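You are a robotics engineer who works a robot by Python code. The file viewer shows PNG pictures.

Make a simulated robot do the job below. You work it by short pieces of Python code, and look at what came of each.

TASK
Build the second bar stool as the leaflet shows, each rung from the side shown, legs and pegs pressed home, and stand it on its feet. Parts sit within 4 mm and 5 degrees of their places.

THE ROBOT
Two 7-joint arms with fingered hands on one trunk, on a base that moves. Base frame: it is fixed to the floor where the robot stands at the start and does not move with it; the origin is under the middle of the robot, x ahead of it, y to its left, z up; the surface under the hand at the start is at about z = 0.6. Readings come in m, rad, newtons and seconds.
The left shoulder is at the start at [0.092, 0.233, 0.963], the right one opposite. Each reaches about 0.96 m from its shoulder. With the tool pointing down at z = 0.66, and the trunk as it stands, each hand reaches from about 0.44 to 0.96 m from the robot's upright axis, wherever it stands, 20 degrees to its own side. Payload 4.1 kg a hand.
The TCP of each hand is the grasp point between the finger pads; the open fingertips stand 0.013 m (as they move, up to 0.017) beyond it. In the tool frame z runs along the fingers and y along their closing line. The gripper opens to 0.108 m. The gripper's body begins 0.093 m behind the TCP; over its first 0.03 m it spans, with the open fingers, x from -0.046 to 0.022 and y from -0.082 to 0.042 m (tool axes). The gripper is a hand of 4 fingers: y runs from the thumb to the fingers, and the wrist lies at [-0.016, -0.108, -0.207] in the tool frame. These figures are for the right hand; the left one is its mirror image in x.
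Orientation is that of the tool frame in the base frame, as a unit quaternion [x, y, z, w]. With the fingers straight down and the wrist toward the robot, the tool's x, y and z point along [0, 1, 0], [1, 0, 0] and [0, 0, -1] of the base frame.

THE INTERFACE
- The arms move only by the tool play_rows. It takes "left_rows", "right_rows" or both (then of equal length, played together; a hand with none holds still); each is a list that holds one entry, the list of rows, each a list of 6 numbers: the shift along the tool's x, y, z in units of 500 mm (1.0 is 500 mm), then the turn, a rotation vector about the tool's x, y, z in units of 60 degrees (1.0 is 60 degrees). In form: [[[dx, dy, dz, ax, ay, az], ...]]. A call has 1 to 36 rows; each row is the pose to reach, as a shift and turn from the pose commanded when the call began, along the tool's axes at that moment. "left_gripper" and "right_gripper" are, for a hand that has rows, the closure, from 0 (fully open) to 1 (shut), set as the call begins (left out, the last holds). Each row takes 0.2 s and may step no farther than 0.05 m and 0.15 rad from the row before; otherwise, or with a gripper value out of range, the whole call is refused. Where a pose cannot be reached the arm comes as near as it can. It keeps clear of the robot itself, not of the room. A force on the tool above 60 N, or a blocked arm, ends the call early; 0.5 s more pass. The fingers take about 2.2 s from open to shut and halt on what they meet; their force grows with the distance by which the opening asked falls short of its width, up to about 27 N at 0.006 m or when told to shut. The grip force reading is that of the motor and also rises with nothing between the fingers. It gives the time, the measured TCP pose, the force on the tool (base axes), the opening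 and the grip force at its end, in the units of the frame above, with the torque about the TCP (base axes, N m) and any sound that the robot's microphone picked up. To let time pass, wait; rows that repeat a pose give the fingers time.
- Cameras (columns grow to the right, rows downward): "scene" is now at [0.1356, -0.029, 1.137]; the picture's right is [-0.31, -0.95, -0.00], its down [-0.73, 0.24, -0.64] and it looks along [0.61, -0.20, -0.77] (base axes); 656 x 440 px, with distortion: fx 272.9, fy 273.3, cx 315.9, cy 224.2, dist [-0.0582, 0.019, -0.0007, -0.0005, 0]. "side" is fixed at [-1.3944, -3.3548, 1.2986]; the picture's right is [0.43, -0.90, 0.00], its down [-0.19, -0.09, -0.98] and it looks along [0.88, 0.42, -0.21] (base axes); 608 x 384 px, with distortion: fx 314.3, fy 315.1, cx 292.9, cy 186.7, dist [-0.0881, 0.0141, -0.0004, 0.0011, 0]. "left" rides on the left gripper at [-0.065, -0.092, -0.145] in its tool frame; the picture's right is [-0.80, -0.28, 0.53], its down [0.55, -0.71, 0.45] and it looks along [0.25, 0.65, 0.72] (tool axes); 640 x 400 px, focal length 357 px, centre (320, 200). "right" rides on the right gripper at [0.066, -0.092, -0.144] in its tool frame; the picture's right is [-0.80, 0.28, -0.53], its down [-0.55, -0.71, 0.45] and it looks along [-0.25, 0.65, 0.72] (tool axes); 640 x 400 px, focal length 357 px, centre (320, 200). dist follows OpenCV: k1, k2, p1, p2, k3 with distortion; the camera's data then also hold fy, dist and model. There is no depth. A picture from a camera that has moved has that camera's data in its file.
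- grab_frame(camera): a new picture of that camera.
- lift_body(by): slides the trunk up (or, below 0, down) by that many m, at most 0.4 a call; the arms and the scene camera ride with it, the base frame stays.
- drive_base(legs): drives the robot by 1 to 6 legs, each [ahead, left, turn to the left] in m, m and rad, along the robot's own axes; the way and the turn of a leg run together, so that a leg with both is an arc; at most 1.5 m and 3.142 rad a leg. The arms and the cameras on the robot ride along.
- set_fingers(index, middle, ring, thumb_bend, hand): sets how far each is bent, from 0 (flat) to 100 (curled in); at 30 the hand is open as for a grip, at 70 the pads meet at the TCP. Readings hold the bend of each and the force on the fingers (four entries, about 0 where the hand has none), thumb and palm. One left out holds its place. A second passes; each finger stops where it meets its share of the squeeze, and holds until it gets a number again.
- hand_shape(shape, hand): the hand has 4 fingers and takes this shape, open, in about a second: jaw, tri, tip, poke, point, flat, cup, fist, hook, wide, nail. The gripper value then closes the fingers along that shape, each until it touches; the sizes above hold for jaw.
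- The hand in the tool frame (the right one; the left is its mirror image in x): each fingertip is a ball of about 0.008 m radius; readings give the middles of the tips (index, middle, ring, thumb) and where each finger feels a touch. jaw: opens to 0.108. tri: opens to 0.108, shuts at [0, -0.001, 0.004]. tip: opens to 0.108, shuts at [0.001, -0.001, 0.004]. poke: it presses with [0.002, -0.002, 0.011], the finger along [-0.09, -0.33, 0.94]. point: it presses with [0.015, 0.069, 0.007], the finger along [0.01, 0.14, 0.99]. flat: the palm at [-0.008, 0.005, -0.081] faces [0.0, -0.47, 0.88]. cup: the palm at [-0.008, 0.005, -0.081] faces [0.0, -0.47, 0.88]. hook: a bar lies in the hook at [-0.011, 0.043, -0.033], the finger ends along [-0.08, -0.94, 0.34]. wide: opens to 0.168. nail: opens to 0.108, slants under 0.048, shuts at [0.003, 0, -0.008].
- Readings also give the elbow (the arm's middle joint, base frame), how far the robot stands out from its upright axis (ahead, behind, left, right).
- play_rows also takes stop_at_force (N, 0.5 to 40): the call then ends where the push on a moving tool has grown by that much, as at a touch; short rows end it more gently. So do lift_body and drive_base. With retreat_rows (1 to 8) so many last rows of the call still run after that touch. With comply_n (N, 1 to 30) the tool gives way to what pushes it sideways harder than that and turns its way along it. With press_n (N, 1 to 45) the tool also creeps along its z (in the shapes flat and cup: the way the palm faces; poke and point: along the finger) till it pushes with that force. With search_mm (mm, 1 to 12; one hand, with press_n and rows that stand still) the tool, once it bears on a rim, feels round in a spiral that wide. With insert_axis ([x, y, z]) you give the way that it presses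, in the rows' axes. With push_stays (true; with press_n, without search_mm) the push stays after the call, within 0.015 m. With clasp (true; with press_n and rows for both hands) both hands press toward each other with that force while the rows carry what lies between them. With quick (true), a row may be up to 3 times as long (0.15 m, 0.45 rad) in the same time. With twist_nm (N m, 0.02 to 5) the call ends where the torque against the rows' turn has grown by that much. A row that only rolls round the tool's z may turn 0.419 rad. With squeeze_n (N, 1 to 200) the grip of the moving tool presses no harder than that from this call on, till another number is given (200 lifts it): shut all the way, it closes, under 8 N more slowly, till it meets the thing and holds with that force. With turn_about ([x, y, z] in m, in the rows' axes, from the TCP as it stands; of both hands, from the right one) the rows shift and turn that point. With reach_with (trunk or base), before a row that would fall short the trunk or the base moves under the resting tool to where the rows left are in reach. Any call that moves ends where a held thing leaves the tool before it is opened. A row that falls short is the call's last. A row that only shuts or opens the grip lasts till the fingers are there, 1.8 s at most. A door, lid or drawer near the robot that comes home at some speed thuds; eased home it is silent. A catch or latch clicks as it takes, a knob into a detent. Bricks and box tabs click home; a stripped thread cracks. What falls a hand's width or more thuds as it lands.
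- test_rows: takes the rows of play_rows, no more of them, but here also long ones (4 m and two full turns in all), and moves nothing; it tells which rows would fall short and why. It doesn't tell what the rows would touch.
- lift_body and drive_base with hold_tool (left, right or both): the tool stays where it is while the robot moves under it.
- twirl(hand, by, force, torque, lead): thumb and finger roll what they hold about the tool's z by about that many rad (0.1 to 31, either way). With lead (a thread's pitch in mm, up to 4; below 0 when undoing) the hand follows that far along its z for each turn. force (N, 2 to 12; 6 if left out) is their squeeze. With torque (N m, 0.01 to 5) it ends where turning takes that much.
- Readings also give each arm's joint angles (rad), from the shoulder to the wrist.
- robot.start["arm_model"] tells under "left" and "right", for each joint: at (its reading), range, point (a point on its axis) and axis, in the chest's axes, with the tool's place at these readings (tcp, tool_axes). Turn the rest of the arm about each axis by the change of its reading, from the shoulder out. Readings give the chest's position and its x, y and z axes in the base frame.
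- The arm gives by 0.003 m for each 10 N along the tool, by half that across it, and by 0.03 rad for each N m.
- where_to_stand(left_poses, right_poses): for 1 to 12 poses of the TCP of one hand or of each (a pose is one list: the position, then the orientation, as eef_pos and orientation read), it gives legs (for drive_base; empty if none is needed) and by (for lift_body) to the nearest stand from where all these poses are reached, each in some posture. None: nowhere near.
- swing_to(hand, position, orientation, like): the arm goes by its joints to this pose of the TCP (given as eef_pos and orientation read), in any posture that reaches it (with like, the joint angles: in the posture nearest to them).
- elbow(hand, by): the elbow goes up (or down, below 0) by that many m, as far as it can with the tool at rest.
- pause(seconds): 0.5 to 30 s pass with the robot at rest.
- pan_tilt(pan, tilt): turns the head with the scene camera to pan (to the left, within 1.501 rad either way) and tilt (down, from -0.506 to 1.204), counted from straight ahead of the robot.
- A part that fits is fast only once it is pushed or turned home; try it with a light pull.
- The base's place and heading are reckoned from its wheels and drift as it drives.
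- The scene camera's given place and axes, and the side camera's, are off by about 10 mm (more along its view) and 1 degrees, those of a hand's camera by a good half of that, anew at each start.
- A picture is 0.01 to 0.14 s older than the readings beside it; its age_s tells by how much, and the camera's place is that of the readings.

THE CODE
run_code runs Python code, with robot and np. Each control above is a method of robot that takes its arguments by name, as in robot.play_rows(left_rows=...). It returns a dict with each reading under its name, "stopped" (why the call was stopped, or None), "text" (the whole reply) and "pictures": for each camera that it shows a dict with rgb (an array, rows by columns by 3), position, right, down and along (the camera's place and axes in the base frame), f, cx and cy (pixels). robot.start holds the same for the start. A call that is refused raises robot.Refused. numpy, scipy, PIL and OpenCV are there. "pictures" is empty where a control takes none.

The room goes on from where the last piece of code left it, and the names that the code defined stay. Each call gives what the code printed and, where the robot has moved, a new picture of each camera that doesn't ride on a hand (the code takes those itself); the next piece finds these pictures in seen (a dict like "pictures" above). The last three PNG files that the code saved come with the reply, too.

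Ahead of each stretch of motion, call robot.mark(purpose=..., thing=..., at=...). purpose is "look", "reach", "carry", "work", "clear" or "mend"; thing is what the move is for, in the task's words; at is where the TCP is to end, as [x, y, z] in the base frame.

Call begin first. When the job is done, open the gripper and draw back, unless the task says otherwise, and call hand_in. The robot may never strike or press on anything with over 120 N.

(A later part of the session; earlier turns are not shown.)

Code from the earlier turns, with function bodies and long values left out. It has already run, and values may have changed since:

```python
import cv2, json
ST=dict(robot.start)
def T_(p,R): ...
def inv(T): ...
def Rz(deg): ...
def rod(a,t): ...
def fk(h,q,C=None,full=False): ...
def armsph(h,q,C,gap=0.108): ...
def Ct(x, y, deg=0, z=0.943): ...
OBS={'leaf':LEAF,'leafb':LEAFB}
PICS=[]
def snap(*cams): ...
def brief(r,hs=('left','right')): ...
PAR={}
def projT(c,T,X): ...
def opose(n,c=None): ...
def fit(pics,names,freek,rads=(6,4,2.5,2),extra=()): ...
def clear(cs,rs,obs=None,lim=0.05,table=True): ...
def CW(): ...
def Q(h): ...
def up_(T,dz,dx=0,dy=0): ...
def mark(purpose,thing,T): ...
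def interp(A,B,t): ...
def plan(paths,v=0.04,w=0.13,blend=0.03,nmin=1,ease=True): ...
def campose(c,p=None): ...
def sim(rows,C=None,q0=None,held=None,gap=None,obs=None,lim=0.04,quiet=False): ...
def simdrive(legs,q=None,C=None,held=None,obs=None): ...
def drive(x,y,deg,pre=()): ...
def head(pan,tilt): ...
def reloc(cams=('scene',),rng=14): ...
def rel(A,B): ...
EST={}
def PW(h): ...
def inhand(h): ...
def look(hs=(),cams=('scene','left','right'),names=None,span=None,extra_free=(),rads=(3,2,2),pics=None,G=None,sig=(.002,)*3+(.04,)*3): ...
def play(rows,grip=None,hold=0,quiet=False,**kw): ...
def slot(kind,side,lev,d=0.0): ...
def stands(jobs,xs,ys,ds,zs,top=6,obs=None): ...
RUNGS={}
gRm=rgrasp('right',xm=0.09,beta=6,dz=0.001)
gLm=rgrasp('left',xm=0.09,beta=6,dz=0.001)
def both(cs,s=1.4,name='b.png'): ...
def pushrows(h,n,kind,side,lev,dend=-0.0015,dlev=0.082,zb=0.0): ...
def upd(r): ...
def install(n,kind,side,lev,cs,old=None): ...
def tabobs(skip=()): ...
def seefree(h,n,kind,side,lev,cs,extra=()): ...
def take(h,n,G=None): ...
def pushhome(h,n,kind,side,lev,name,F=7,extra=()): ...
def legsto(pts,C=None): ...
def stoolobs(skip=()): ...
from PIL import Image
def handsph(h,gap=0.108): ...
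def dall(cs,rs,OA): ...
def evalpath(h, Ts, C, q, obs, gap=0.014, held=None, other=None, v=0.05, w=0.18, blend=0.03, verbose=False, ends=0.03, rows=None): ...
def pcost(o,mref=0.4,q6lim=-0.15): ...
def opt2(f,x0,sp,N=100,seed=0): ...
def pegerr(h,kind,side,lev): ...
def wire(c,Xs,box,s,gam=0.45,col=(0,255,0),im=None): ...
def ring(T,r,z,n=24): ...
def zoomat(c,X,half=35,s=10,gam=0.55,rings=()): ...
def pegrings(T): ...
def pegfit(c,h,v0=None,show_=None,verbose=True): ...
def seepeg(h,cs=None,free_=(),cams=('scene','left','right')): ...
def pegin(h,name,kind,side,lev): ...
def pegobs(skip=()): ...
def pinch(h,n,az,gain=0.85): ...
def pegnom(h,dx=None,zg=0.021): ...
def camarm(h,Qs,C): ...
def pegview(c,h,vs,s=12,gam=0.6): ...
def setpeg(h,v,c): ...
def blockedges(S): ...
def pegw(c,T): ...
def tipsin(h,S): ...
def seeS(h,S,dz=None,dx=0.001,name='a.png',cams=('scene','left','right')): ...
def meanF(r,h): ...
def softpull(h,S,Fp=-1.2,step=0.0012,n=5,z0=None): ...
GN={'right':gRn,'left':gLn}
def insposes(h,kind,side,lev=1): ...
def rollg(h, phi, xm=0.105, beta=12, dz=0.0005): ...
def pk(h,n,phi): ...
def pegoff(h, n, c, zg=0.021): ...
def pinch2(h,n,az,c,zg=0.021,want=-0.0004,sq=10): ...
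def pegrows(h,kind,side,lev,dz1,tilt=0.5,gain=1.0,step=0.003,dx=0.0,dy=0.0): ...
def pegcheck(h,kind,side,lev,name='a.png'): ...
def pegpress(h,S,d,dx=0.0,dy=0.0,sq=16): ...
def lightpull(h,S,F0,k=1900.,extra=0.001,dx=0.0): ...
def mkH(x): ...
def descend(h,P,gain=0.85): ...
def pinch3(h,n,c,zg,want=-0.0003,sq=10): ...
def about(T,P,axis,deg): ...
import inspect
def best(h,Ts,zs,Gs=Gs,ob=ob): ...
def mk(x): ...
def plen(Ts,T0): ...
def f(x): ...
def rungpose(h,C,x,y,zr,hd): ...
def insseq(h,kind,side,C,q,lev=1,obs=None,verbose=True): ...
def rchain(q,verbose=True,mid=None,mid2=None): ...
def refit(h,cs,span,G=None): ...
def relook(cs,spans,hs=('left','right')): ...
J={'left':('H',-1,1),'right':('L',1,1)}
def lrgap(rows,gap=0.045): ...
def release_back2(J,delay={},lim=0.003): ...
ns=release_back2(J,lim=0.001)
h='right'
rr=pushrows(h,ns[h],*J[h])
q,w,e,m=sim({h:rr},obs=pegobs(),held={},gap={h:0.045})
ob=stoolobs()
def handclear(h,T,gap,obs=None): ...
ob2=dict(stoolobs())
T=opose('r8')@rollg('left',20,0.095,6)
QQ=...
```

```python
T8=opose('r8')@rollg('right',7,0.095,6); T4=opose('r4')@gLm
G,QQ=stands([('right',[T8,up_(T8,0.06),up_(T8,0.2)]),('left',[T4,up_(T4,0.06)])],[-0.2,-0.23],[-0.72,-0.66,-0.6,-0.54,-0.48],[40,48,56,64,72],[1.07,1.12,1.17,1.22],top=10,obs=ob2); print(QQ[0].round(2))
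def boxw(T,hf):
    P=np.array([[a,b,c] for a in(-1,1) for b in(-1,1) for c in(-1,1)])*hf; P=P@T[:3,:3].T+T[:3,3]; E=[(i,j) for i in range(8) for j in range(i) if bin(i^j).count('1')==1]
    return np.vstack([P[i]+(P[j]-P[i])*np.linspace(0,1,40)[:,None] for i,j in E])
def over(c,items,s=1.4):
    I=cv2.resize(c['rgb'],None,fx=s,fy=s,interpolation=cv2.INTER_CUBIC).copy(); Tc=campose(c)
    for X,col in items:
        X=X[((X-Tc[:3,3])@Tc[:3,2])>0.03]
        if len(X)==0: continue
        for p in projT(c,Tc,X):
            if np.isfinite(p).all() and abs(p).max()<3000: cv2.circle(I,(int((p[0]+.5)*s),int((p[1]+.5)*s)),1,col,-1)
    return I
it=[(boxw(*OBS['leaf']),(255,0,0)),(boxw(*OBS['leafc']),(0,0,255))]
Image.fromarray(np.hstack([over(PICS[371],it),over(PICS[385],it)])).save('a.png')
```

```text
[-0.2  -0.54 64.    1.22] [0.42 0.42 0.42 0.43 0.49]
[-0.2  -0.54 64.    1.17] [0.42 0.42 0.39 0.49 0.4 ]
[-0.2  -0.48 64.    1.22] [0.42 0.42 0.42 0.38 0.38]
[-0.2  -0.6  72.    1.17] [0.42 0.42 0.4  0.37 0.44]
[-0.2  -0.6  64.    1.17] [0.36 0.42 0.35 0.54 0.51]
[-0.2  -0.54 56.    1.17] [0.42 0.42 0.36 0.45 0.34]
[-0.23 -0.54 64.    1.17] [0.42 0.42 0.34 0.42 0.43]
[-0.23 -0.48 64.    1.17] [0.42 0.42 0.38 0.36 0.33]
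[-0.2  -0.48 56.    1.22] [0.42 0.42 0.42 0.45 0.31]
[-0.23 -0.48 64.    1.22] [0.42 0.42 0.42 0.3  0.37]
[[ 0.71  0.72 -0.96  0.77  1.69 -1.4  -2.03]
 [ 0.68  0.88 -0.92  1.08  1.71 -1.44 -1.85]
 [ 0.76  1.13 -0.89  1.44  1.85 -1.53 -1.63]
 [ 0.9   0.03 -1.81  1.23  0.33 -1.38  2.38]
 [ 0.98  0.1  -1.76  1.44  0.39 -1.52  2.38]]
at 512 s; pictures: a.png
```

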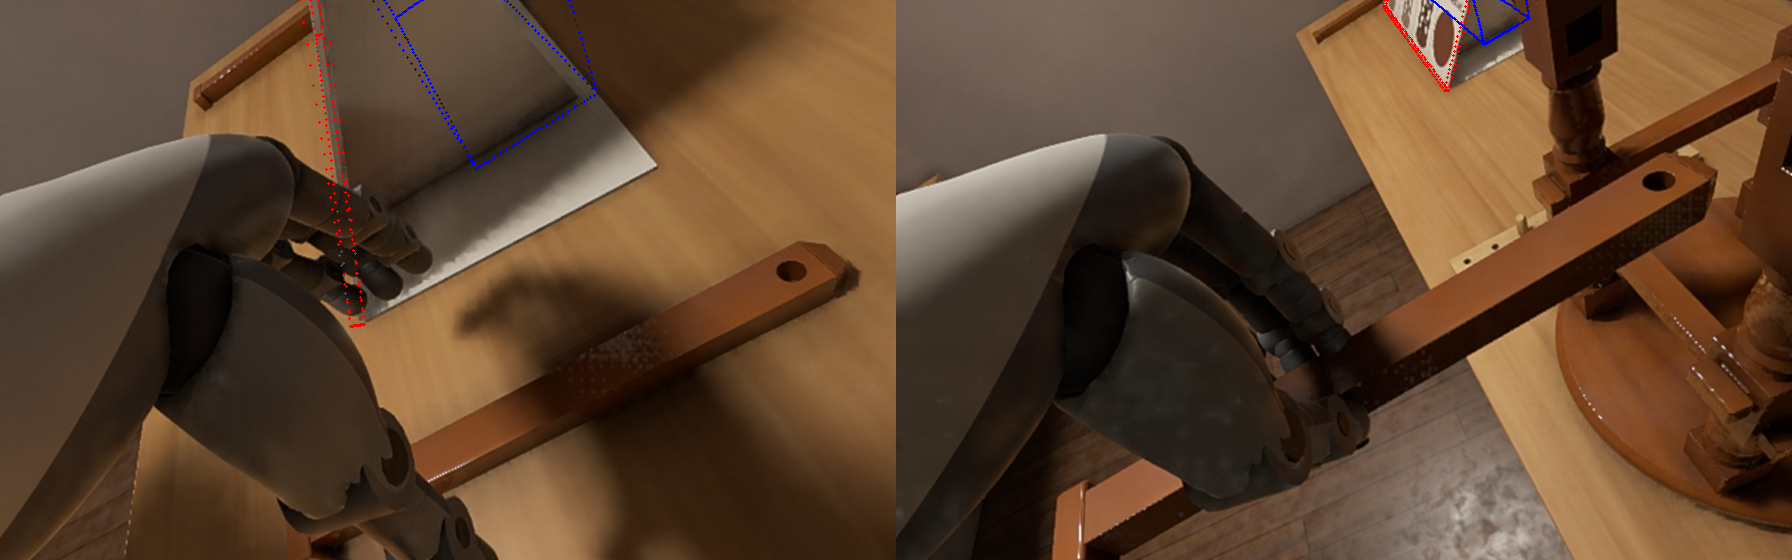

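```python
OBS['leafc_old']=OBS.pop('leafc'); lc=OBS.pop('leafc_old')
OBS['leafc']=(T_([0.333,-0.36,0.705],rod([0,1,0],-np.arctan2(0.065,0.21))),np.array([0.005,0.14,0.11]))
OBS['leafd']=(T_([0.275,-0.361,0.602],Rz(-3)),np.array([0.095,0.212,0.002]))
B=(-0.2,-0.56,64); Cb=Ct(*B,1.19); C2=(-0.5,-1.68,30); Cc2=Ct(*C2,1.42); C=CW()
def tochest(T,Cfrom,Cto): return Cto@inv(Cfrom)@T
T8=opose('r8')@rollg('right',6,0.095,6); T4=opose('r4')@gLm
PRb=up_(about(T8,T8[:3,3],[0,0,1],-20),0.31,-0.075,-0.04); PR=tochest(PRb,Cb,C); print(PR[:3,3])
T0=PW('right'); ax=slot('L',1,1)[:3,0]
T1=T0.copy(); T1[:3,3]+=-ax*0.04+[0,0,0.01]
Tm=interp(T1,PR,0.5); print(Tm[:3,0],T0[:3,0],PR[:3,0])
ob=pegobs(); lo=armsph('left',Q('left'),C,0.045)
o=evalpath('right',[T1,up_(Tm,-0.02,0,-0.06),PR],C,Q('right'),ob,gap=0.045,other=lo,v=0.04,w=0.13,verbose=True); print(o['Qs'][::4].round(2)); qR=o['q']
ob8=tabobs(('r8',))
o=evalpath('right',[up_(T8,0.2),up_(T8,0.06)],Cb,qR,ob8,gap=0.045,v=0.04,w=0.13,verbose=True)
o=evalpath('right',[T8],Cb,o['q'],ob8,gap=0.045,verbose=True); q8=o['q']; print(fk('right',q8,Cb,True)[1].round(3))
```

```text
[ 0.2774 -1.5378  1.1549]
[-0.9722  0.18    0.15  ] [0.0108 0.9619 0.2733] [-0.3639 -0.9251  0.1089]
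  r n24 m0.39 e0.0001 q6max-0.29 dq0.41 slack0.001 [ 1.29  1.52 -1.47  1.91  2.24 -1.11 -1.21] {'L+1-1': (0.01, 0, 0), 'L-1-1': (0.013, 14, 0), 'L+1': (-0.004, 0, 0)}
[[ 0.63  0.66 -0.98  1.56  0.2  -1.5   2.17]
 [ 0.49  0.94 -0.98  1.89  0.2  -1.32  1.97]
 [ 0.43  1.24 -1.02  2.05  0.28 -0.89  1.63]
 [ 0.54  1.5  -1.2   2.11  0.54 -0.43  1.13]
 [ 1.19  1.59 -1.71  2.1   1.69 -0.35 -0.17]
 [ 1.23  1.56 -1.53  1.97  2.18 -0.81 -0.92]
 [ 1.29  1.52 -1.47  1.91  2.24 -1.11 -1.21]]
  r n9 m0.60 e0.0000 q6max-1.11 dq0.15 slack-0.011 [ 0.99  0.94 -1.48  1.04  2.16 -1.25 -1.93] {'leaf': (0.017, 0, 2), 'leafb': (0.009, 6, 7), 'wall': (0.024, 33, 9)}
  r n3 m0.71 e0.0001 q6max-1.25 dq0.13 slack0.001 [ 0.92  0.77 -1.44  0.75  2.14 -1.28 -2.07] {'leafb': (0.018, 6, 0), 'leafc': (0.016, 4, 3), 'leafd': (0.018, 2, 3), 'table': (-0.002, 1, 3), 'wall': (0.024, 33, 0)}
[[-0.023 -0.571  1.191]
 [ 0.048 -0.587  1.199]
 [ 0.145 -0.544  1.156]
 [ 0.356 -0.42   1.041]
 [ 0.414 -0.346  0.983]
 [ 0.521 -0.206  0.83 ]
 [ 0.492 -0.211  0.783]]
at 512 s; pictures: none, as the robot has not moved
```

```python
OBS.pop('leafb'); ob=pegobs(); ob8=tabobs(('r8',)); ob4=tabobs(('r4',))
T8=opose('r8')@rollg('right',8,0.095,6)
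def mkR(x):
    PRb=up_(about(T8,T8[:3,3],[0,0,1],x[3]),x[0],x[1],x[2]); PR=tochest(PRb,Cb,C)
    Tm=interp(T1,PR,0.5); Tm=about(Tm,Tm[:3,3],Tm[:3,0],x[7]); return [T1,up_(Tm,x[4],x[5],x[6]),PR]
def f(x):
    if x[0]<0.29 or x[1]>-0.06: return -9
    Ts=mkR(x); o=evalpath('right',Ts,C,Q('right'),ob,gap=0.045,other=lo,v=0.04,w=0.13)
    o2=evalpath('right',[up_(T8,0.2,0.004),up_(T8,0.06)],Cb,o['q'],ob8,gap=0.045,v=0.04,w=0.13)
    return pcost(o,0.4,-0.4)+pcost(o2,0.5,-0.4)-0.5*plen(Ts,T0)
xR,b=opt2(f,[0.3,-0.07,-0.04,-20,-0.04,0.02,-0.04,0],[.01,.015,.03,10,.03,.03,.03,8],50); print(xR,b)
o=evalpath('right',mkR(xR),C,Q('right'),ob,gap=0.045,other=lo,v=0.04,w=0.13,verbose=True); qR=o['q']
o=evalpath('right',[up_(T8,0.2,0.004),up_(T8,0.06)],Cb,qR,ob8,gap=0.045,v=0.04,w=0.13,verbose=True)
o=evalpath('right',[T8],Cb,o['q'],ob8,gap=0.045,verbose=True); q8=o['q']
# left
rrL=pushrows('left',ns['left'],*J['left']); qL=sim({'left':rrL},q0={'right':qR},obs=ob,held={},gap={'left':0.045,'right':0.045})[0]['left']
PLb=up_(T4,0.12,-0.07,-0.04); PLk=tochest(PLb,Cb,C); print(PLk[:3,3],rrL[-1][:3,3])
T1L=rrL[-1].copy(); T1L[:3,3]+=-slot('H',-1,1)[:3,0]*0.04
o=evalpath('left',[T1L,PLk],C,qL,ob,gap=0.045,other=armsph('right',qR,C,0.045),v=0.04,w=0.13,verbose=True); qLk=o['q']
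o=evalpath('left',[up_(T4,0.06)],Cb,qLk,ob4,gap=0.06,v=0.04,w=0.13,verbose=True); o=evalpath('left',[T4],Cb,o['q'],ob4,gap=0.06,verbose=True); q4=o['q']
via=[(-0.47,-1.45,64),(-0.45,-0.95,64),B]; legs=legsto(via); simdrive(legs,{'left':qLk,'right':qR},held={},obs=ob)
for z in(1.42,1.3,1.19): print(z,[clear(*armsph(h,q,Ct(*B,z),0.045),ob,0.08) for h,q in(('left',qLk),('right',qR))])
```

```text
[  0.3191  -0.0605   0.0187 -30.6708  -0.0516   0.036   -0.0029   4.8272] -0.5433429362224623
  r n23 m0.48 e0.0001 q6max-0.57 dq0.24 slack0.001 [ 1.11  1.4  -1.16  1.8   2.09 -1.18 -0.93] {'L+1-1': (0.01, 0, 0), 'L-1-1': (0.013, 14, 0), 'L+1': (-0.004, 0, 0)}
  r n9 m0.61 e0.0000 q6max-1.18 dq0.18 slack-0.000 [ 0.87  0.95 -1.25  1.12  1.94 -1.31 -1.83] {'leaf': (0.025, 4, 3), 'wall': (0.029, 33, 5)}
  r n3 m0.70 e0.0001 q6max-1.30 dq0.11 slack0.001 [ 0.84  0.8  -1.24  0.86  1.92 -1.3  -1.97] {'leafc': (0.015, 4, 3), 'leafd': (0.018, 2, 3), 'table': (-0.003, 1, 3)}
  sim left 33 rows err 0.0001 margin 0.42 [ 0.68  0.08 -1.05  1.49 -0.04 -1.53  1.76] elb [-0.33 -1.42  1.13]
    {'l:L-1-1': (0.009, 0, 32)}
[-0.0251 -1.4028  0.9657] [ 0.0748 -1.2905  0.9954]
  l n6 m0.14 e0.0002 q6max-1.53 dq0.10 slack0.001 [ 0.48  0.12 -1.21  1.79 -0.18 -1.86  1.76] {'L-1-1': (0.009, 0, 0)}
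  l n5 m0.14 e0.0000 q6max-1.60 dq0.12 slack0.003 [ 0.58  0.01 -1.21  1.39 -0.12 -1.6   1.82] {'body': (0.028, 20, 5)}
  l n3 m0.38 e0.0000 q6max-1.45 dq0.08 slack0.001 [ 0.56 -0.02 -1.26  1.2  -0.13 -1.45  1.89] {'table': (0.002, 1, 3), 'body': (0.019, 20, 3)}
  min dist to table legs 0.489
  drive [[ 0.239  0.325  0.01 ]
 [ 0.458  0.201  0.   ]
 [ 0.46  -0.054  0.   ]] {'r:L-1-1': (0.026, 0, 0.64), 'r:L-1+1': (0.024, 2, 0.93)}
1.42 [{}, {}]
1.3 [{}, {}]
1.19 [{}, {'leaf': (0.057, 1)}]
at 512 s; pictures: none, as the robot has not moved
```

```python
Ts=mkR(xR); mark('clear','rung',Ts[-1]); r=play(plan({'right':Ts},v=0.04,w=0.13))
h='left'; cs=snap('scene','left'); A=seefree(h,ns[h],*J[h],cs)
rr=pushrows(h,ns[h],*J[h]); q,w,e,m=sim({h:rr},obs=pegobs(),held={},gap={h:0.045}); assert min(v[0] for v in w.values())>0.003
cs=pushhome(h,ns[h],*J[h],'H-1')
```

```text
t 517.0 stopped: None base [-0.1642, -1.3847, 0.937] chest z 1.4173
  right [0.4667, -1.1541, 1.1656] F [0.1, 0.3, -0.3] M [0.03, -0.01, 0.02] gap 0.0433 grip 0.0 ff [0.0, 0.0, 0.0, 0.0, 0.0, 0.1] q [1.105, 1.414, -1.141, 1.817, 2.082, -1.182, -0.922]
  err right [ -1.1   1.   -1.9 -10.    1.    0.8]
[]
pics [(405, 'scene'), (406, 'left')]
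median resid 0.24 px 1644
  d 146.6 tip(x,y,z) [105.1   2.2   3.1] head(y,z) [-2.2 -6.7] rot [ 0.69 -2.21  1.02]
  finger (np.float64(0.1553), array([ 0.0027, -0.0063]))
  sim left 33 rows err 0.0001 margin 0.41 [ 0.69  0.08 -1.04  1.5  -0.04 -1.54  1.75] elb [-0.33 -1.42  1.13]
    {'l:L-1-1': (0.009, 0, 32)}
t 524.1 stopped: None base [-0.1643, -1.3847, 0.937] chest z 1.4204
  left [0.2843, -0.9285, 0.9966] F [-2.8, 0.0, 0.0] M [-0.02, 0.03, 0.08] gap 0.0458 grip 0.1 ff [2.8, 0.1, 0.0, 0.0, 0.0, 0.0] q [0.684, 0.084, -1.042, 1.51, -0.044, -1.541, 1.754]
  err left [-0.8 -2.  -1.2  1.7  1.5 -3.9]
[]
[[-0.0131, 0.0299, 0.0103], None, None, None] (np.float64(-0.0008), array([ 0.0051, -0.0006]))
pics [(407, 'scene'), (408, 'left'), (409, 'right')]
median resid 0.29 px 1632
  flush (mm) [ 0.3  0.3 -0.6]
at 524 s; pictures: scene, side, b.png
```

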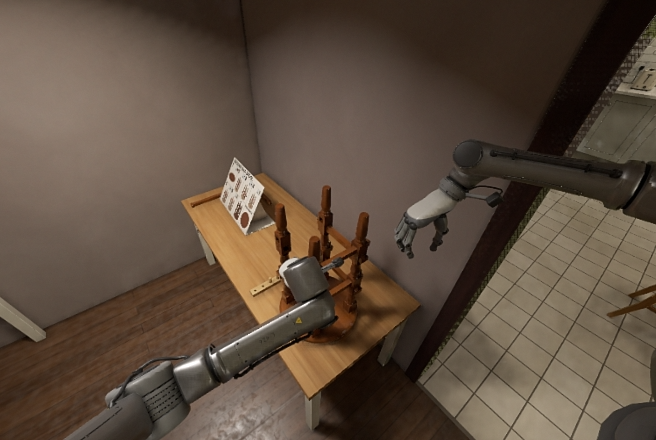

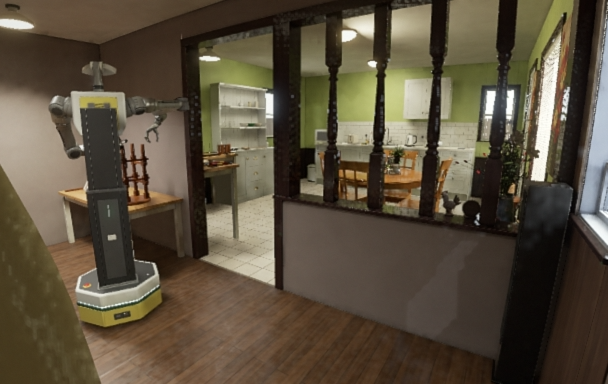

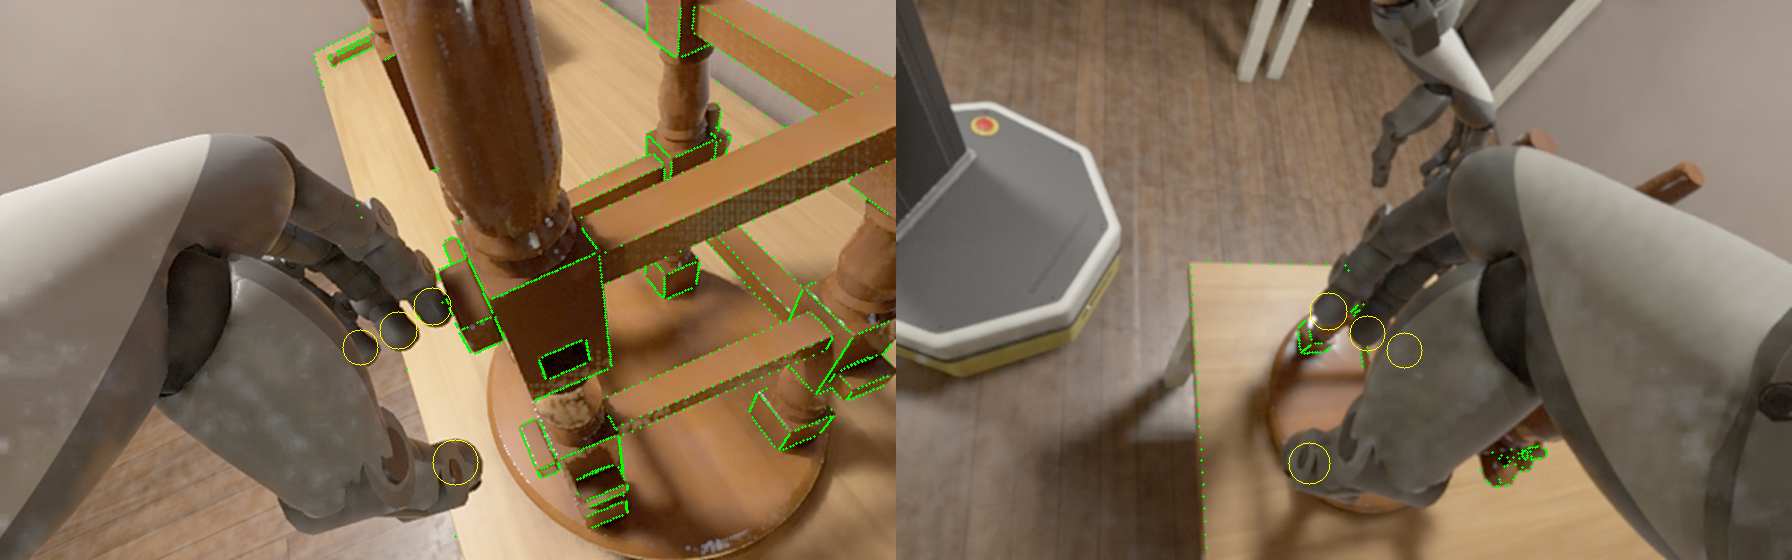

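```python
c=PICS[407]
def backp(c,u,z=0):
    Tc=campose(c); from scipy.optimize import least_squares
    r=least_squares(lambda p:(projT(c,Tc,np.array([[p[0],p[1],z]]))[0]-u),(Tc[:3,3]+Tc[:3,2]*(z-Tc[2,3])/Tc[2,2])[:2]); return r.x
print(backp(c,np.array([42,337.])))
C=CW(); ob=pegobs(); T0=PW('left'); T1L=T0.copy(); T1L[:3,3]+=-slot('H',-1,1)[:3,0]*0.04
for off in((0.12,-0.07,-0.04),(0.10,-0.04,0.0),(0.09,-0.02,-0.02)):
    PLk=tochest(up_(T4,*off),Cb,C)
    o=evalpath('left',[T1L,PLk],C,Q('left'),ob,gap=0.045,other=armsph('right',Q('right'),C,0.045),v=0.04,w=0.13,verbose=True); qLk=o['q']
    via=[(-0.52,-1.45,64),(-0.5,-0.95,64),B]; legs=legsto(via); simdrive(legs,{'left':qLk,'right':Q('right')},held={},obs=ob)
    print([clear(*armsph('left',qLk,Ct(*B,z),0.045),ob,0.08) for z in(1.42,1.19)])
```

```text
[-1.0851 -0.0205]
  l n6 m0.14 e0.0002 q6max-1.54 dq0.10 slack0.001 [ 0.48  0.12 -1.21  1.79 -0.18 -1.86  1.76] {'L-1-1': (0.01, 0, 0), 'H-1': (-0.004, 0, 0)}
  min dist to table legs 0.510
  drive [[ 0.216  0.371  0.009]
 [ 0.458  0.201  0.   ]
 [ 0.482 -0.099  0.   ]] {'r:L-1-1': (0.026, 1, 0.57), 'r:L-1+1': (0.044, 3, 0.07)}
[{}, {}]
  l n5 m0.27 e0.0000 q6max-1.54 dq0.07 slack0.001 [ 0.54  0.1  -1.17  1.62 -0.13 -1.74  1.76] {'L-1-1': (0.01, 0, 0), 'H-1': (-0.004, 0, 0)}
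  min dist to table legs 0.510
  drive [[ 0.216  0.371  0.009]
 [ 0.458  0.201  0.   ]
 [ 0.482 -0.099  0.   ]] {'r:L-1-1': (0.026, 1, 0.57), 'r:L-1+1': (0.044, 3, 0.07)}
[{}, {}]
  l n6 m0.28 e0.0002 q6max-1.54 dq0.06 slack0.001 [ 0.54  0.04 -1.2   1.55 -0.14 -1.73  1.79] {'L-1-1': (0.01, 0, 0), 'H-1': (-0.004, 0, 0)}
  min dist to table legs 0.510
  drive [[ 0.216  0.371  0.009]
 [ 0.458  0.201  0.   ]
 [ 0.482 -0.099  0.   ]] {'r:L-1-1': (0.026, 1, 0.57), 'r:L-1+1': (0.044, 3, 0.07)}
[{}, {'r4': (0.072, 1)}]
at 524 s; pictures: none, as the robot has not moved
```

```python
PLk=tochest(up_(T4,0.10,-0.04,0.0),Cb,C); mark('clear','rung',PLk); r=play(plan({'left':[T1L,PLk]},v=0.035,w=0.13),{'left':0.42})
mark('reach','rung',up_(T8,0.3)); r=drive(*B,pre=via[:-1])
cs=reloc(('scene',))
for h in('left','right'): print([clear(*armsph(h,Q(h),up_(CW(),-z),0.06),pegobs(),0.08) for z in(0,0.12,0.23)])
```

```text
t 525.6 stopped: None base [-0.1642, -1.3847, 0.937] chest z 1.4202
  left [0.2035, -0.9924, 0.9445] F [-1.2, 0.4, 0.8] M [-0.01, 0.02, 0.01] gap 0.0607 grip 0.0 ff [0.0, 0.0, 0.0, 0.0, 0.0, 0.1] q [0.539, 0.101, -1.176, 1.635, -0.131, -1.737, 1.768]
  err left [-0.6  1.7 -0.4 -3.6  5.  -3.4]
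[]
t 534.5 stopped: None base [0.1424, -0.1395, 0.939] chest z 1.4212
  left [0.5037, 0.2505, 0.9441] F [1.2, -0.4, 0.6] M [0.01, -0.01, 0.04] gap 0.0607 grip 0.1 ff [0.0, 0.0, 0.0, 0.0, 0.0, 0.1] q [0.541, 0.099, -1.176, 1.635, -0.131, -1.74, 1.765]
  right [0.7663, 0.0903, 1.1648] F [0.9, 0.2, 0.2] M [0.02, 0.0, 0.0] gap 0.0433 grip 0.1 ff [0.0, 0.1, 0.1, 0.0, 0.0, 0.0] q [1.101, 1.412, -1.145, 1.819, 2.077, -1.176, -0.916]
[] [-0.1963 -0.5318  1.4212]
pics [(410, 'scene')]
median resid 0.13 px 93
stop10 [-0.0069  0.0092  0.0244] was [-0.0038  0.017   0.0239] sd [0.0022 0.0032 0.0044] chest [-0.1983 -0.5399  1.4212] 63.48
[{'lwall': (0.077, 4)}, {'lwall': (0.077, 4)}, {'lwall': (0.077, 4)}]
[{}, {}, {'leaf': (0.059, 1)}]
at 535 s; pictures: scene, side
```

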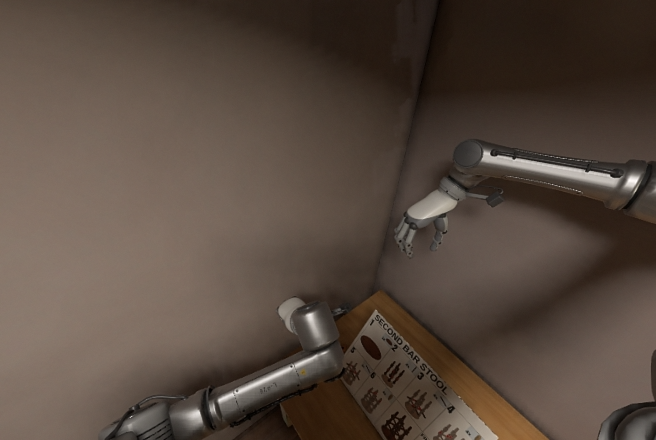

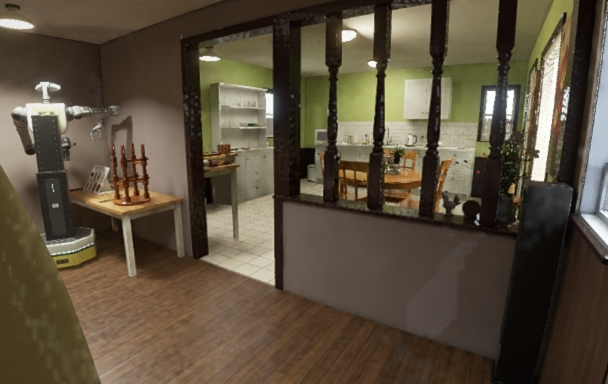

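```python
r=upd(robot.lift_body(by=-0.23)); brief(r); EST.clear(); head(-0.55,0.8)
cs=reloc(('scene','left','right')); sd=fit(cs,None,['r4','r8','stop10'],(3,2,2)); print(PAR['r4'],PAR['r8'],sd['r4'],sd['r8'],CW()[:3,3]); both(cs)
```

```text
t 537.7 stopped: None base [0.1423, -0.1396, 0.939] chest z 1.1905
  left [0.5046, 0.2526, 0.7162] F [0.0, 0.2, 0.0] M [-0.01, 0.02, -0.01] gap 0.0607 grip 0.0 ff [0.0, 0.0, 0.0, 0.0, 0.1, 0.0] q [0.541, 0.098, -1.173, 1.635, -0.129, -1.742, 1.761]
  right [0.7666, 0.0898, 0.9373] F [0.2, 0.2, -0.2] M [-0.01, -0.01, 0.0] gap 0.0433 grip 0.1 ff [0.1, 0.1, 0.1, 0.0, 0.0, 0.1] q [1.103, 1.412, -1.14, 1.817, 2.079, -1.182, -0.916]
head [-0.552, 0.799] 538.9
pics [(411, 'scene'), (412, 'left'), (413, 'right')]
median resid 0.22 px 463
stop10 [-0.0082  0.0062  0.0275] was [-0.0069  0.0092  0.0244] sd [0.0006 0.0008 0.0013] chest [-0.1982 -0.5447  1.1905] 63.66
median resid 0.18 px 467
[ 0.0259 -0.1126  0.0123] [ 0.4354 -0.1402 -1.578 ] [0.0002 0.0004 0.0022] [0.0008 0.0011 0.0109] [-0.1972 -0.5459  1.1905]
at 539 s; pictures: scene, side, b.png
```

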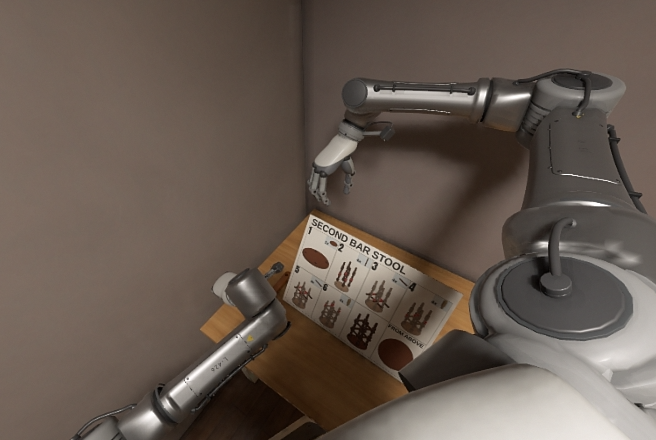

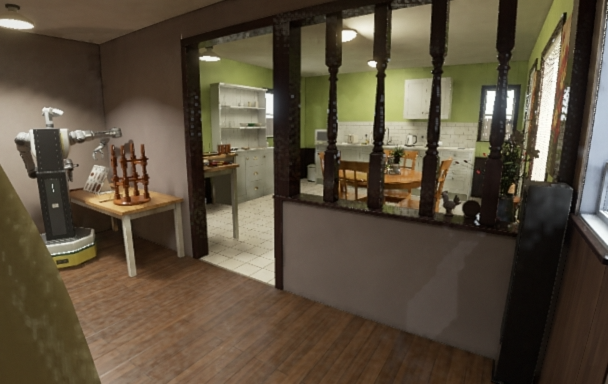

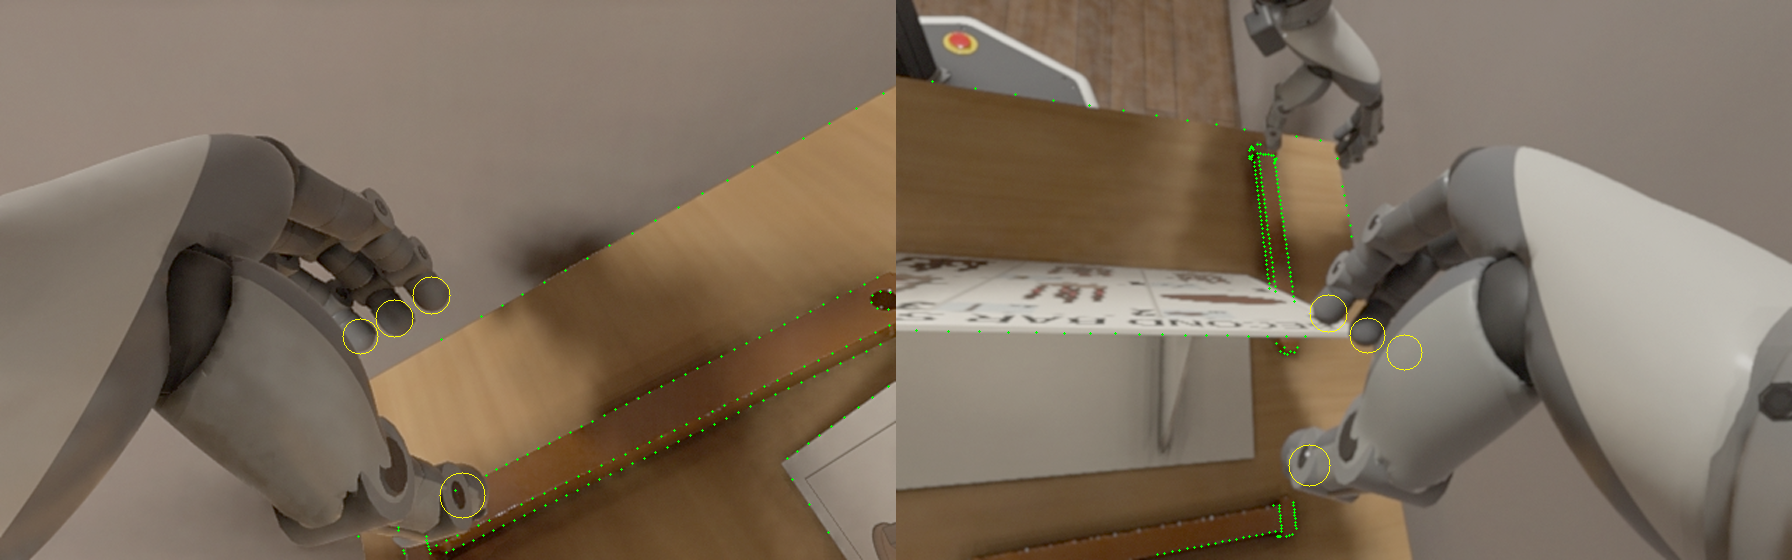

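```python
T8=opose('r8')@rollg('right',6,0.095,6,0.002); T4=opose('r4')@rollg('left',0,0.095,6,0.001); ob=tabobs(('r4','r8'))
rows=plan({'right':[up_(T8,0.27,-0.003),up_(T8,0.18),up_(T8,0.05)],'left':[up_(T4,0.05)]},v=0.033,w=0.11,blend=0.03)
q,w,e,m=sim(rows,obs=ob,gap={'right':0.045,'left':0.06},held={})
assert min(v[0] for v in w.values())>0.015
mark('reach','rung',up_(T8,0.05)); r=play(rows)
cs=snap('scene','left','right'); sd=fit(cs,None,['r4','r8'],(3,2,2)); print(PAR['r4'],PAR['r8'],sd['r4'],sd['r8']); both(cs)
```

```text
sim right 13 rows err 0.0000 margin 0.53 [ 0.84  0.96 -1.22  1.11  1.96 -1.32 -1.86] elb [ 0.39 -0.47  1.06]
  sim left 13 rows err 0.0001 margin 0.28 [ 0.57 -0.01 -1.23  1.37 -0.13 -1.6   1.84] elb [-0.24 -0.21  0.87]
    {'l:body': (0.022, 20, 12), 'r:wall': (0.024, 33, 8), 'r:leaf': (0.027, 7, 7), 'r:leafc': (0.031, 4, 12)}
t 542.7 stopped: None base [0.1423, -0.1396, 0.939] chest z 1.1908
  right [0.8194, 0.0449, 0.6694] F [-0.2, -0.3, 0.0] M [-0.01, -0.01, 0.0] gap 0.0433 grip 0.0 ff [0.0, 0.0, 0.0, 0.1, 0.1, 0.0] q [0.84, 0.981, -1.222, 1.152, 1.951, -1.312, -1.84]
  left [0.5419, 0.2295, 0.6661] F [-0.4, -1.1, 0.3] M [-0.02, 0.03, -0.03] gap 0.0607 grip 0.1 ff [0.0, 0.0, 0.1, 0.1, 0.1, 0.1] q [0.555, -0.012, -1.222, 1.379, -0.147, -1.602, 1.836]
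  err right [-1.8  3.2 -2.7  1.7  3.4  2.4]
  err left [-0.5  2.8 -0.3  1.2  0.1  3.6]
[]
pics [(414, 'scene'), (415, 'left'), (416, 'right')]
median resid 0.30 px 407
[ 0.0263 -0.1113  0.0064] [ 0.4366 -0.1413 -1.579 ] [0.0002 0.0004 0.0019] [0.0008 0.0007 0.0024]
at 543 s; pictures: scene, side, b.png
```

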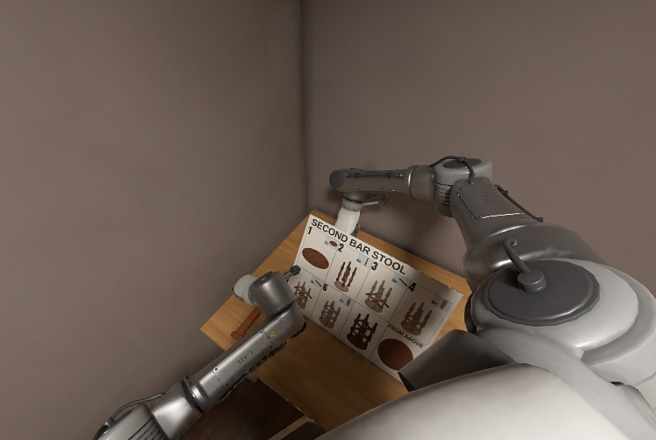

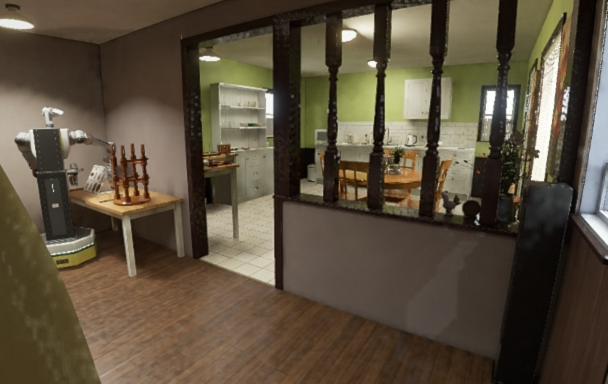

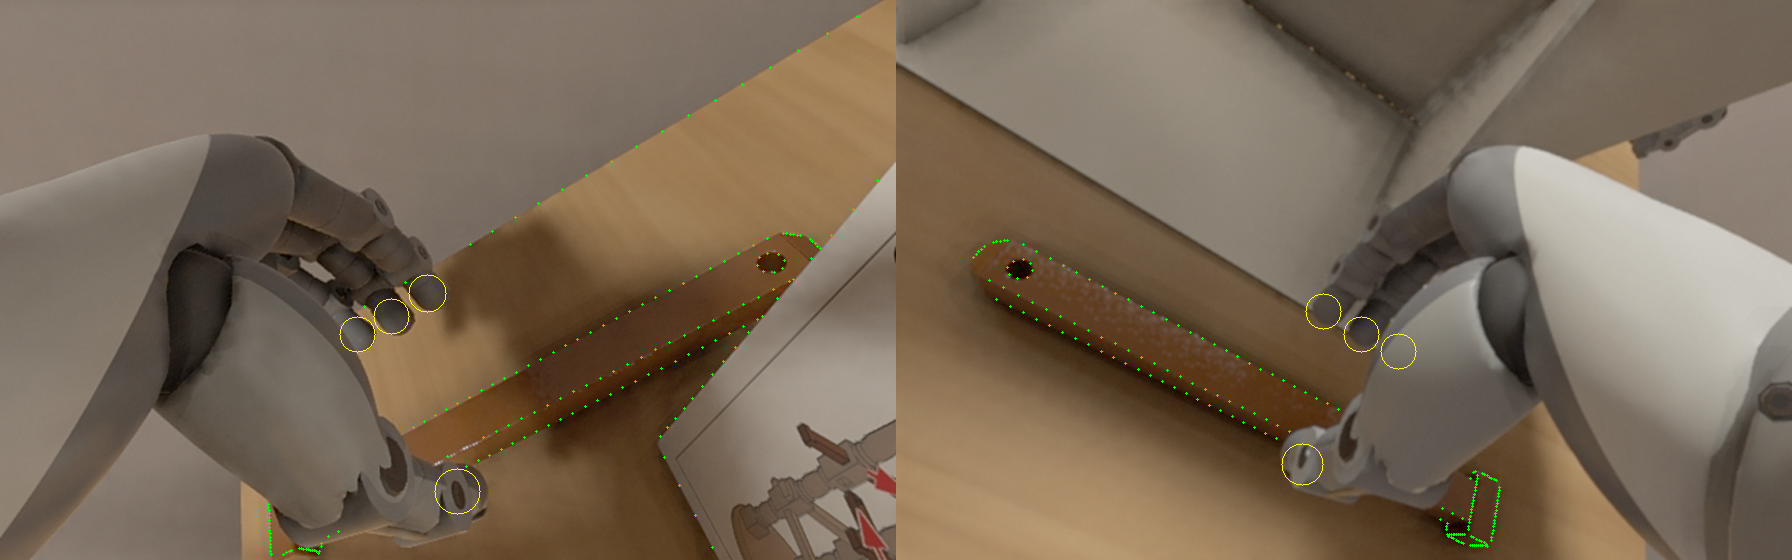

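```python
G8=rollg('right',6,0.097,6,0.002); G4=rollg('left',0,0.097,6,0.001); T8=opose('r8')@G8; T4=opose('r4')@G4
rows=plan({'right':[up_(T8,0.02),up_(T8,0.0005)],'left':[up_(T4,0.02),up_(T4,0.0005)]},v=0.013,blend=0.008); mark('reach','rung',T8); r=play(rows)
cs=snap('scene','left','right'); sd=fit(cs,None,['r4','r8'],(3,2,2)); both(cs)
e8=rel(opose('r8')@G8,PW('right')); e4=rel(opose('r4')@G4,PW('left')); print(e8,e4)
```

```text
t 544.4 stopped: None base [0.1423, -0.1396, 0.939] chest z 1.1921
  right [0.8226, 0.0469, 0.6168] F [-1.5, -1.1, 4.2] M [0.06, 0.13, 0.02] gap 0.043 grip 0.0 ff [0.0, 5.0, 0.0, 0.1, 0.1, 0.1] q [0.813, 0.829, -1.206, 0.883, 1.93, -1.333, -1.991]
  left [0.5451, 0.2316, 0.6174] F [-0.6, 0.4, 0.3] M [0.0, 0.0, -0.03] gap 0.0607 grip 0.0 ff [0.0, 0.0, 0.1, 0.1, 0.0, 0.1] q [0.588, -0.016, -1.321, 1.227, -0.093, -1.477, 1.95]
  err right [-3.5 -2.4  0.4  1.1 -1.5 -8.4]
  err left [-0.8  0.8 -1.1  1.2  0.1 -2.3]
[]
pics [(417, 'scene'), (418, 'left'), (419, 'right')]
median resid 0.32 px 440
[-2.67 -2.5  -0.13 -0.07 -0.03 -0.63] [-0.94  0.93 -2.07 -0.05 -0.09  0.06]
at 544 s; pictures: scene, side, b.png
```

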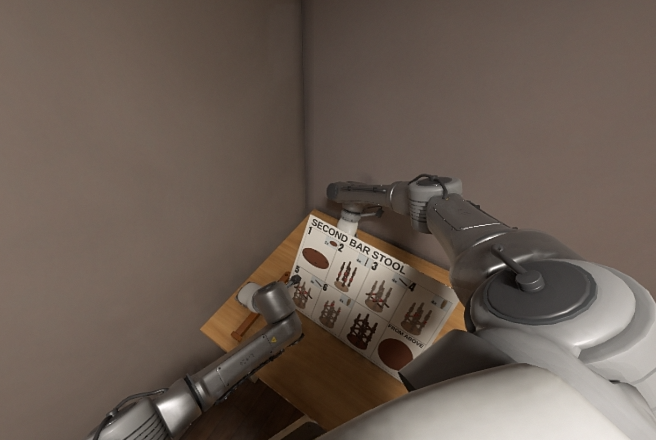

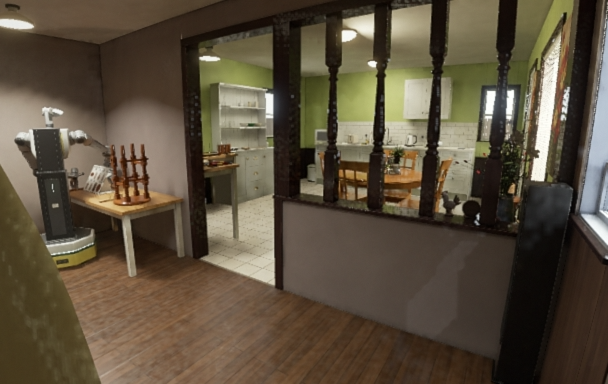

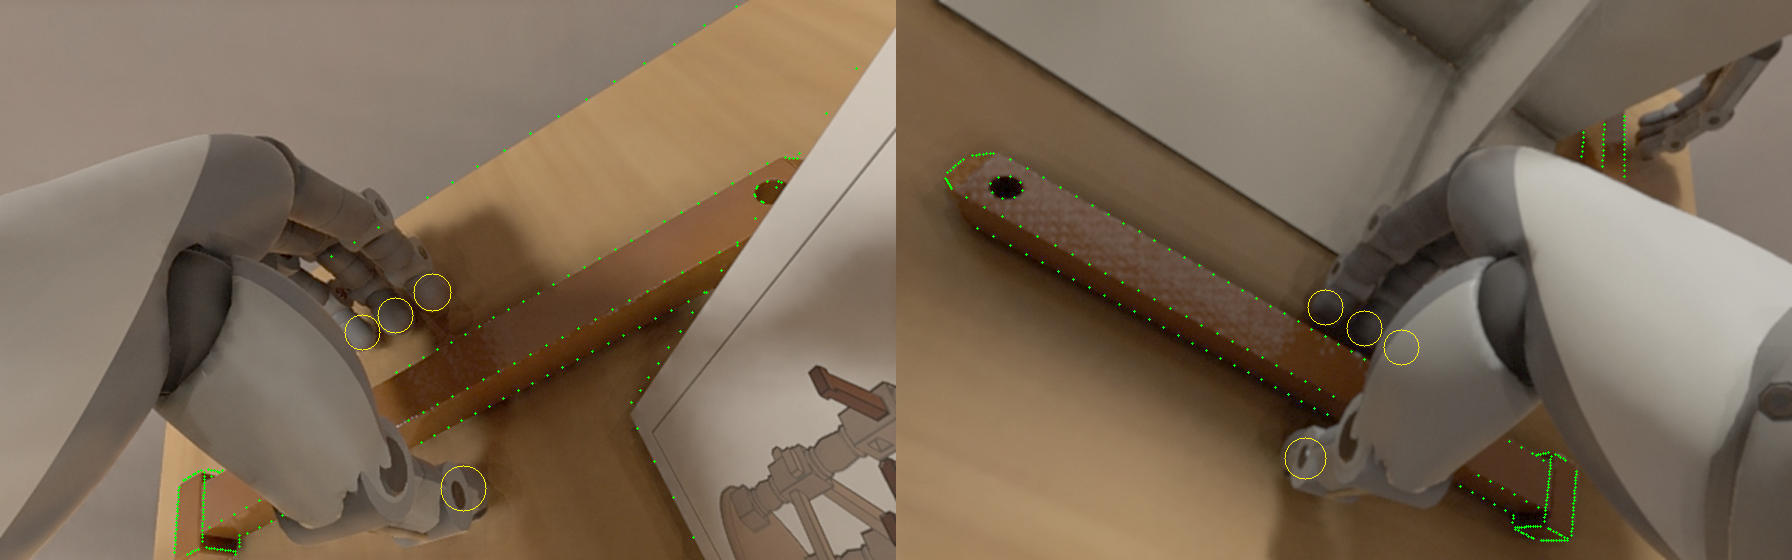

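```python
TR=up_(PW('right'),0.0018,-0.002,-0.001); TL=up_(PW('left'),-0.0016)
r=play({'right':[TR]*9,'left':[TL]*9},{'right':1.0,'left':1.0},squeeze_n=200)
print(ST['left_touch'],ST['right_touch'])
take('right','r8'); take('left','r4')
cs=look(('left','right'),span=[.002,.003,.002,.05,.02,.04]); both(cs)
for h in('left','right'): print(h,rel(inv(GN[h]),inhand(h)))
```

```text
t 546.7 stopped: None base [0.1423, -0.1396, 0.939] chest z 1.1912
  right [0.8188, 0.0469, 0.6157] F [0.1, -0.2, 1.6] M [-0.02, 0.02, 0.07] gap 0.0121 grip 27.0 ff [14.2, 6.9, 4.6, 0.0, 25.2, 0.1] q [0.81, 0.846, -1.211, 0.925, 1.925, -1.321, -1.969]
  left [0.5462, 0.2329, 0.6141] F [-0.2, -0.1, 0.3] M [0.01, 0.0, 0.02] gap 0.0145 grip 26.9 ff [12.9, 6.2, 4.5, 0.1, 23.5, 0.0] q [0.59, -0.017, -1.321, 1.218, -0.093, -1.47, 1.951]
  err right [ 1.3  0.9  2.9  3.3  3.9 -1. ]
  err left [-1.1 -1.2  2.2  2.1 -1.4 -0.9]
['left_mean force: [-0.09, 0.2, 0.04]', 'right_mean force: [-0.3, 0.03, 0.61]']
[[-0.0084, 0.0078, 0.0041], [0.0086, 0.0059, 0.0038], [0.0263, 0.0051, -0.0001], [0.0008, -0.0138, 0.0029]] [[0.006, 0.0079, 0.0045], [-0.009, 0.0072, 0.0038], [-0.0285, 0.0052, 0.0006], [-0.0003, -0.0133, 0.0032]]
pics [(420, 'scene'), (421, 'left'), (422, 'right')]
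median resid 0.24 px 450
  inhand left change [  1.   -3.4  -1.1   4.2 -10.  -40.2] sd [ 0.4  0.2  0.2 11.3  4.4  2.9]
  inhand right change [-1.1 -2.2 -1.5 24.6 -0.8 50.1] sd [ 0.5  0.2  0.3 16.4  6.5  4. ]
  pic d [array([-0.1,  0.1,  0.4, -0.2,  0.3,  1. ]), array([-1.2, -0.6,  1. ,  1.1, -2.2, -0.4]), array([ 0.4,  0.5,  0.2, -0.4,  1. , -0.2])]
left [-9.1  -2.49  0.25 -0.5  -0.51  0.4 ]
right [-6.87  3.99 -0.2  -4.25  0.2  -1.85]
at 547 s; pictures: scene, side, b.png
```

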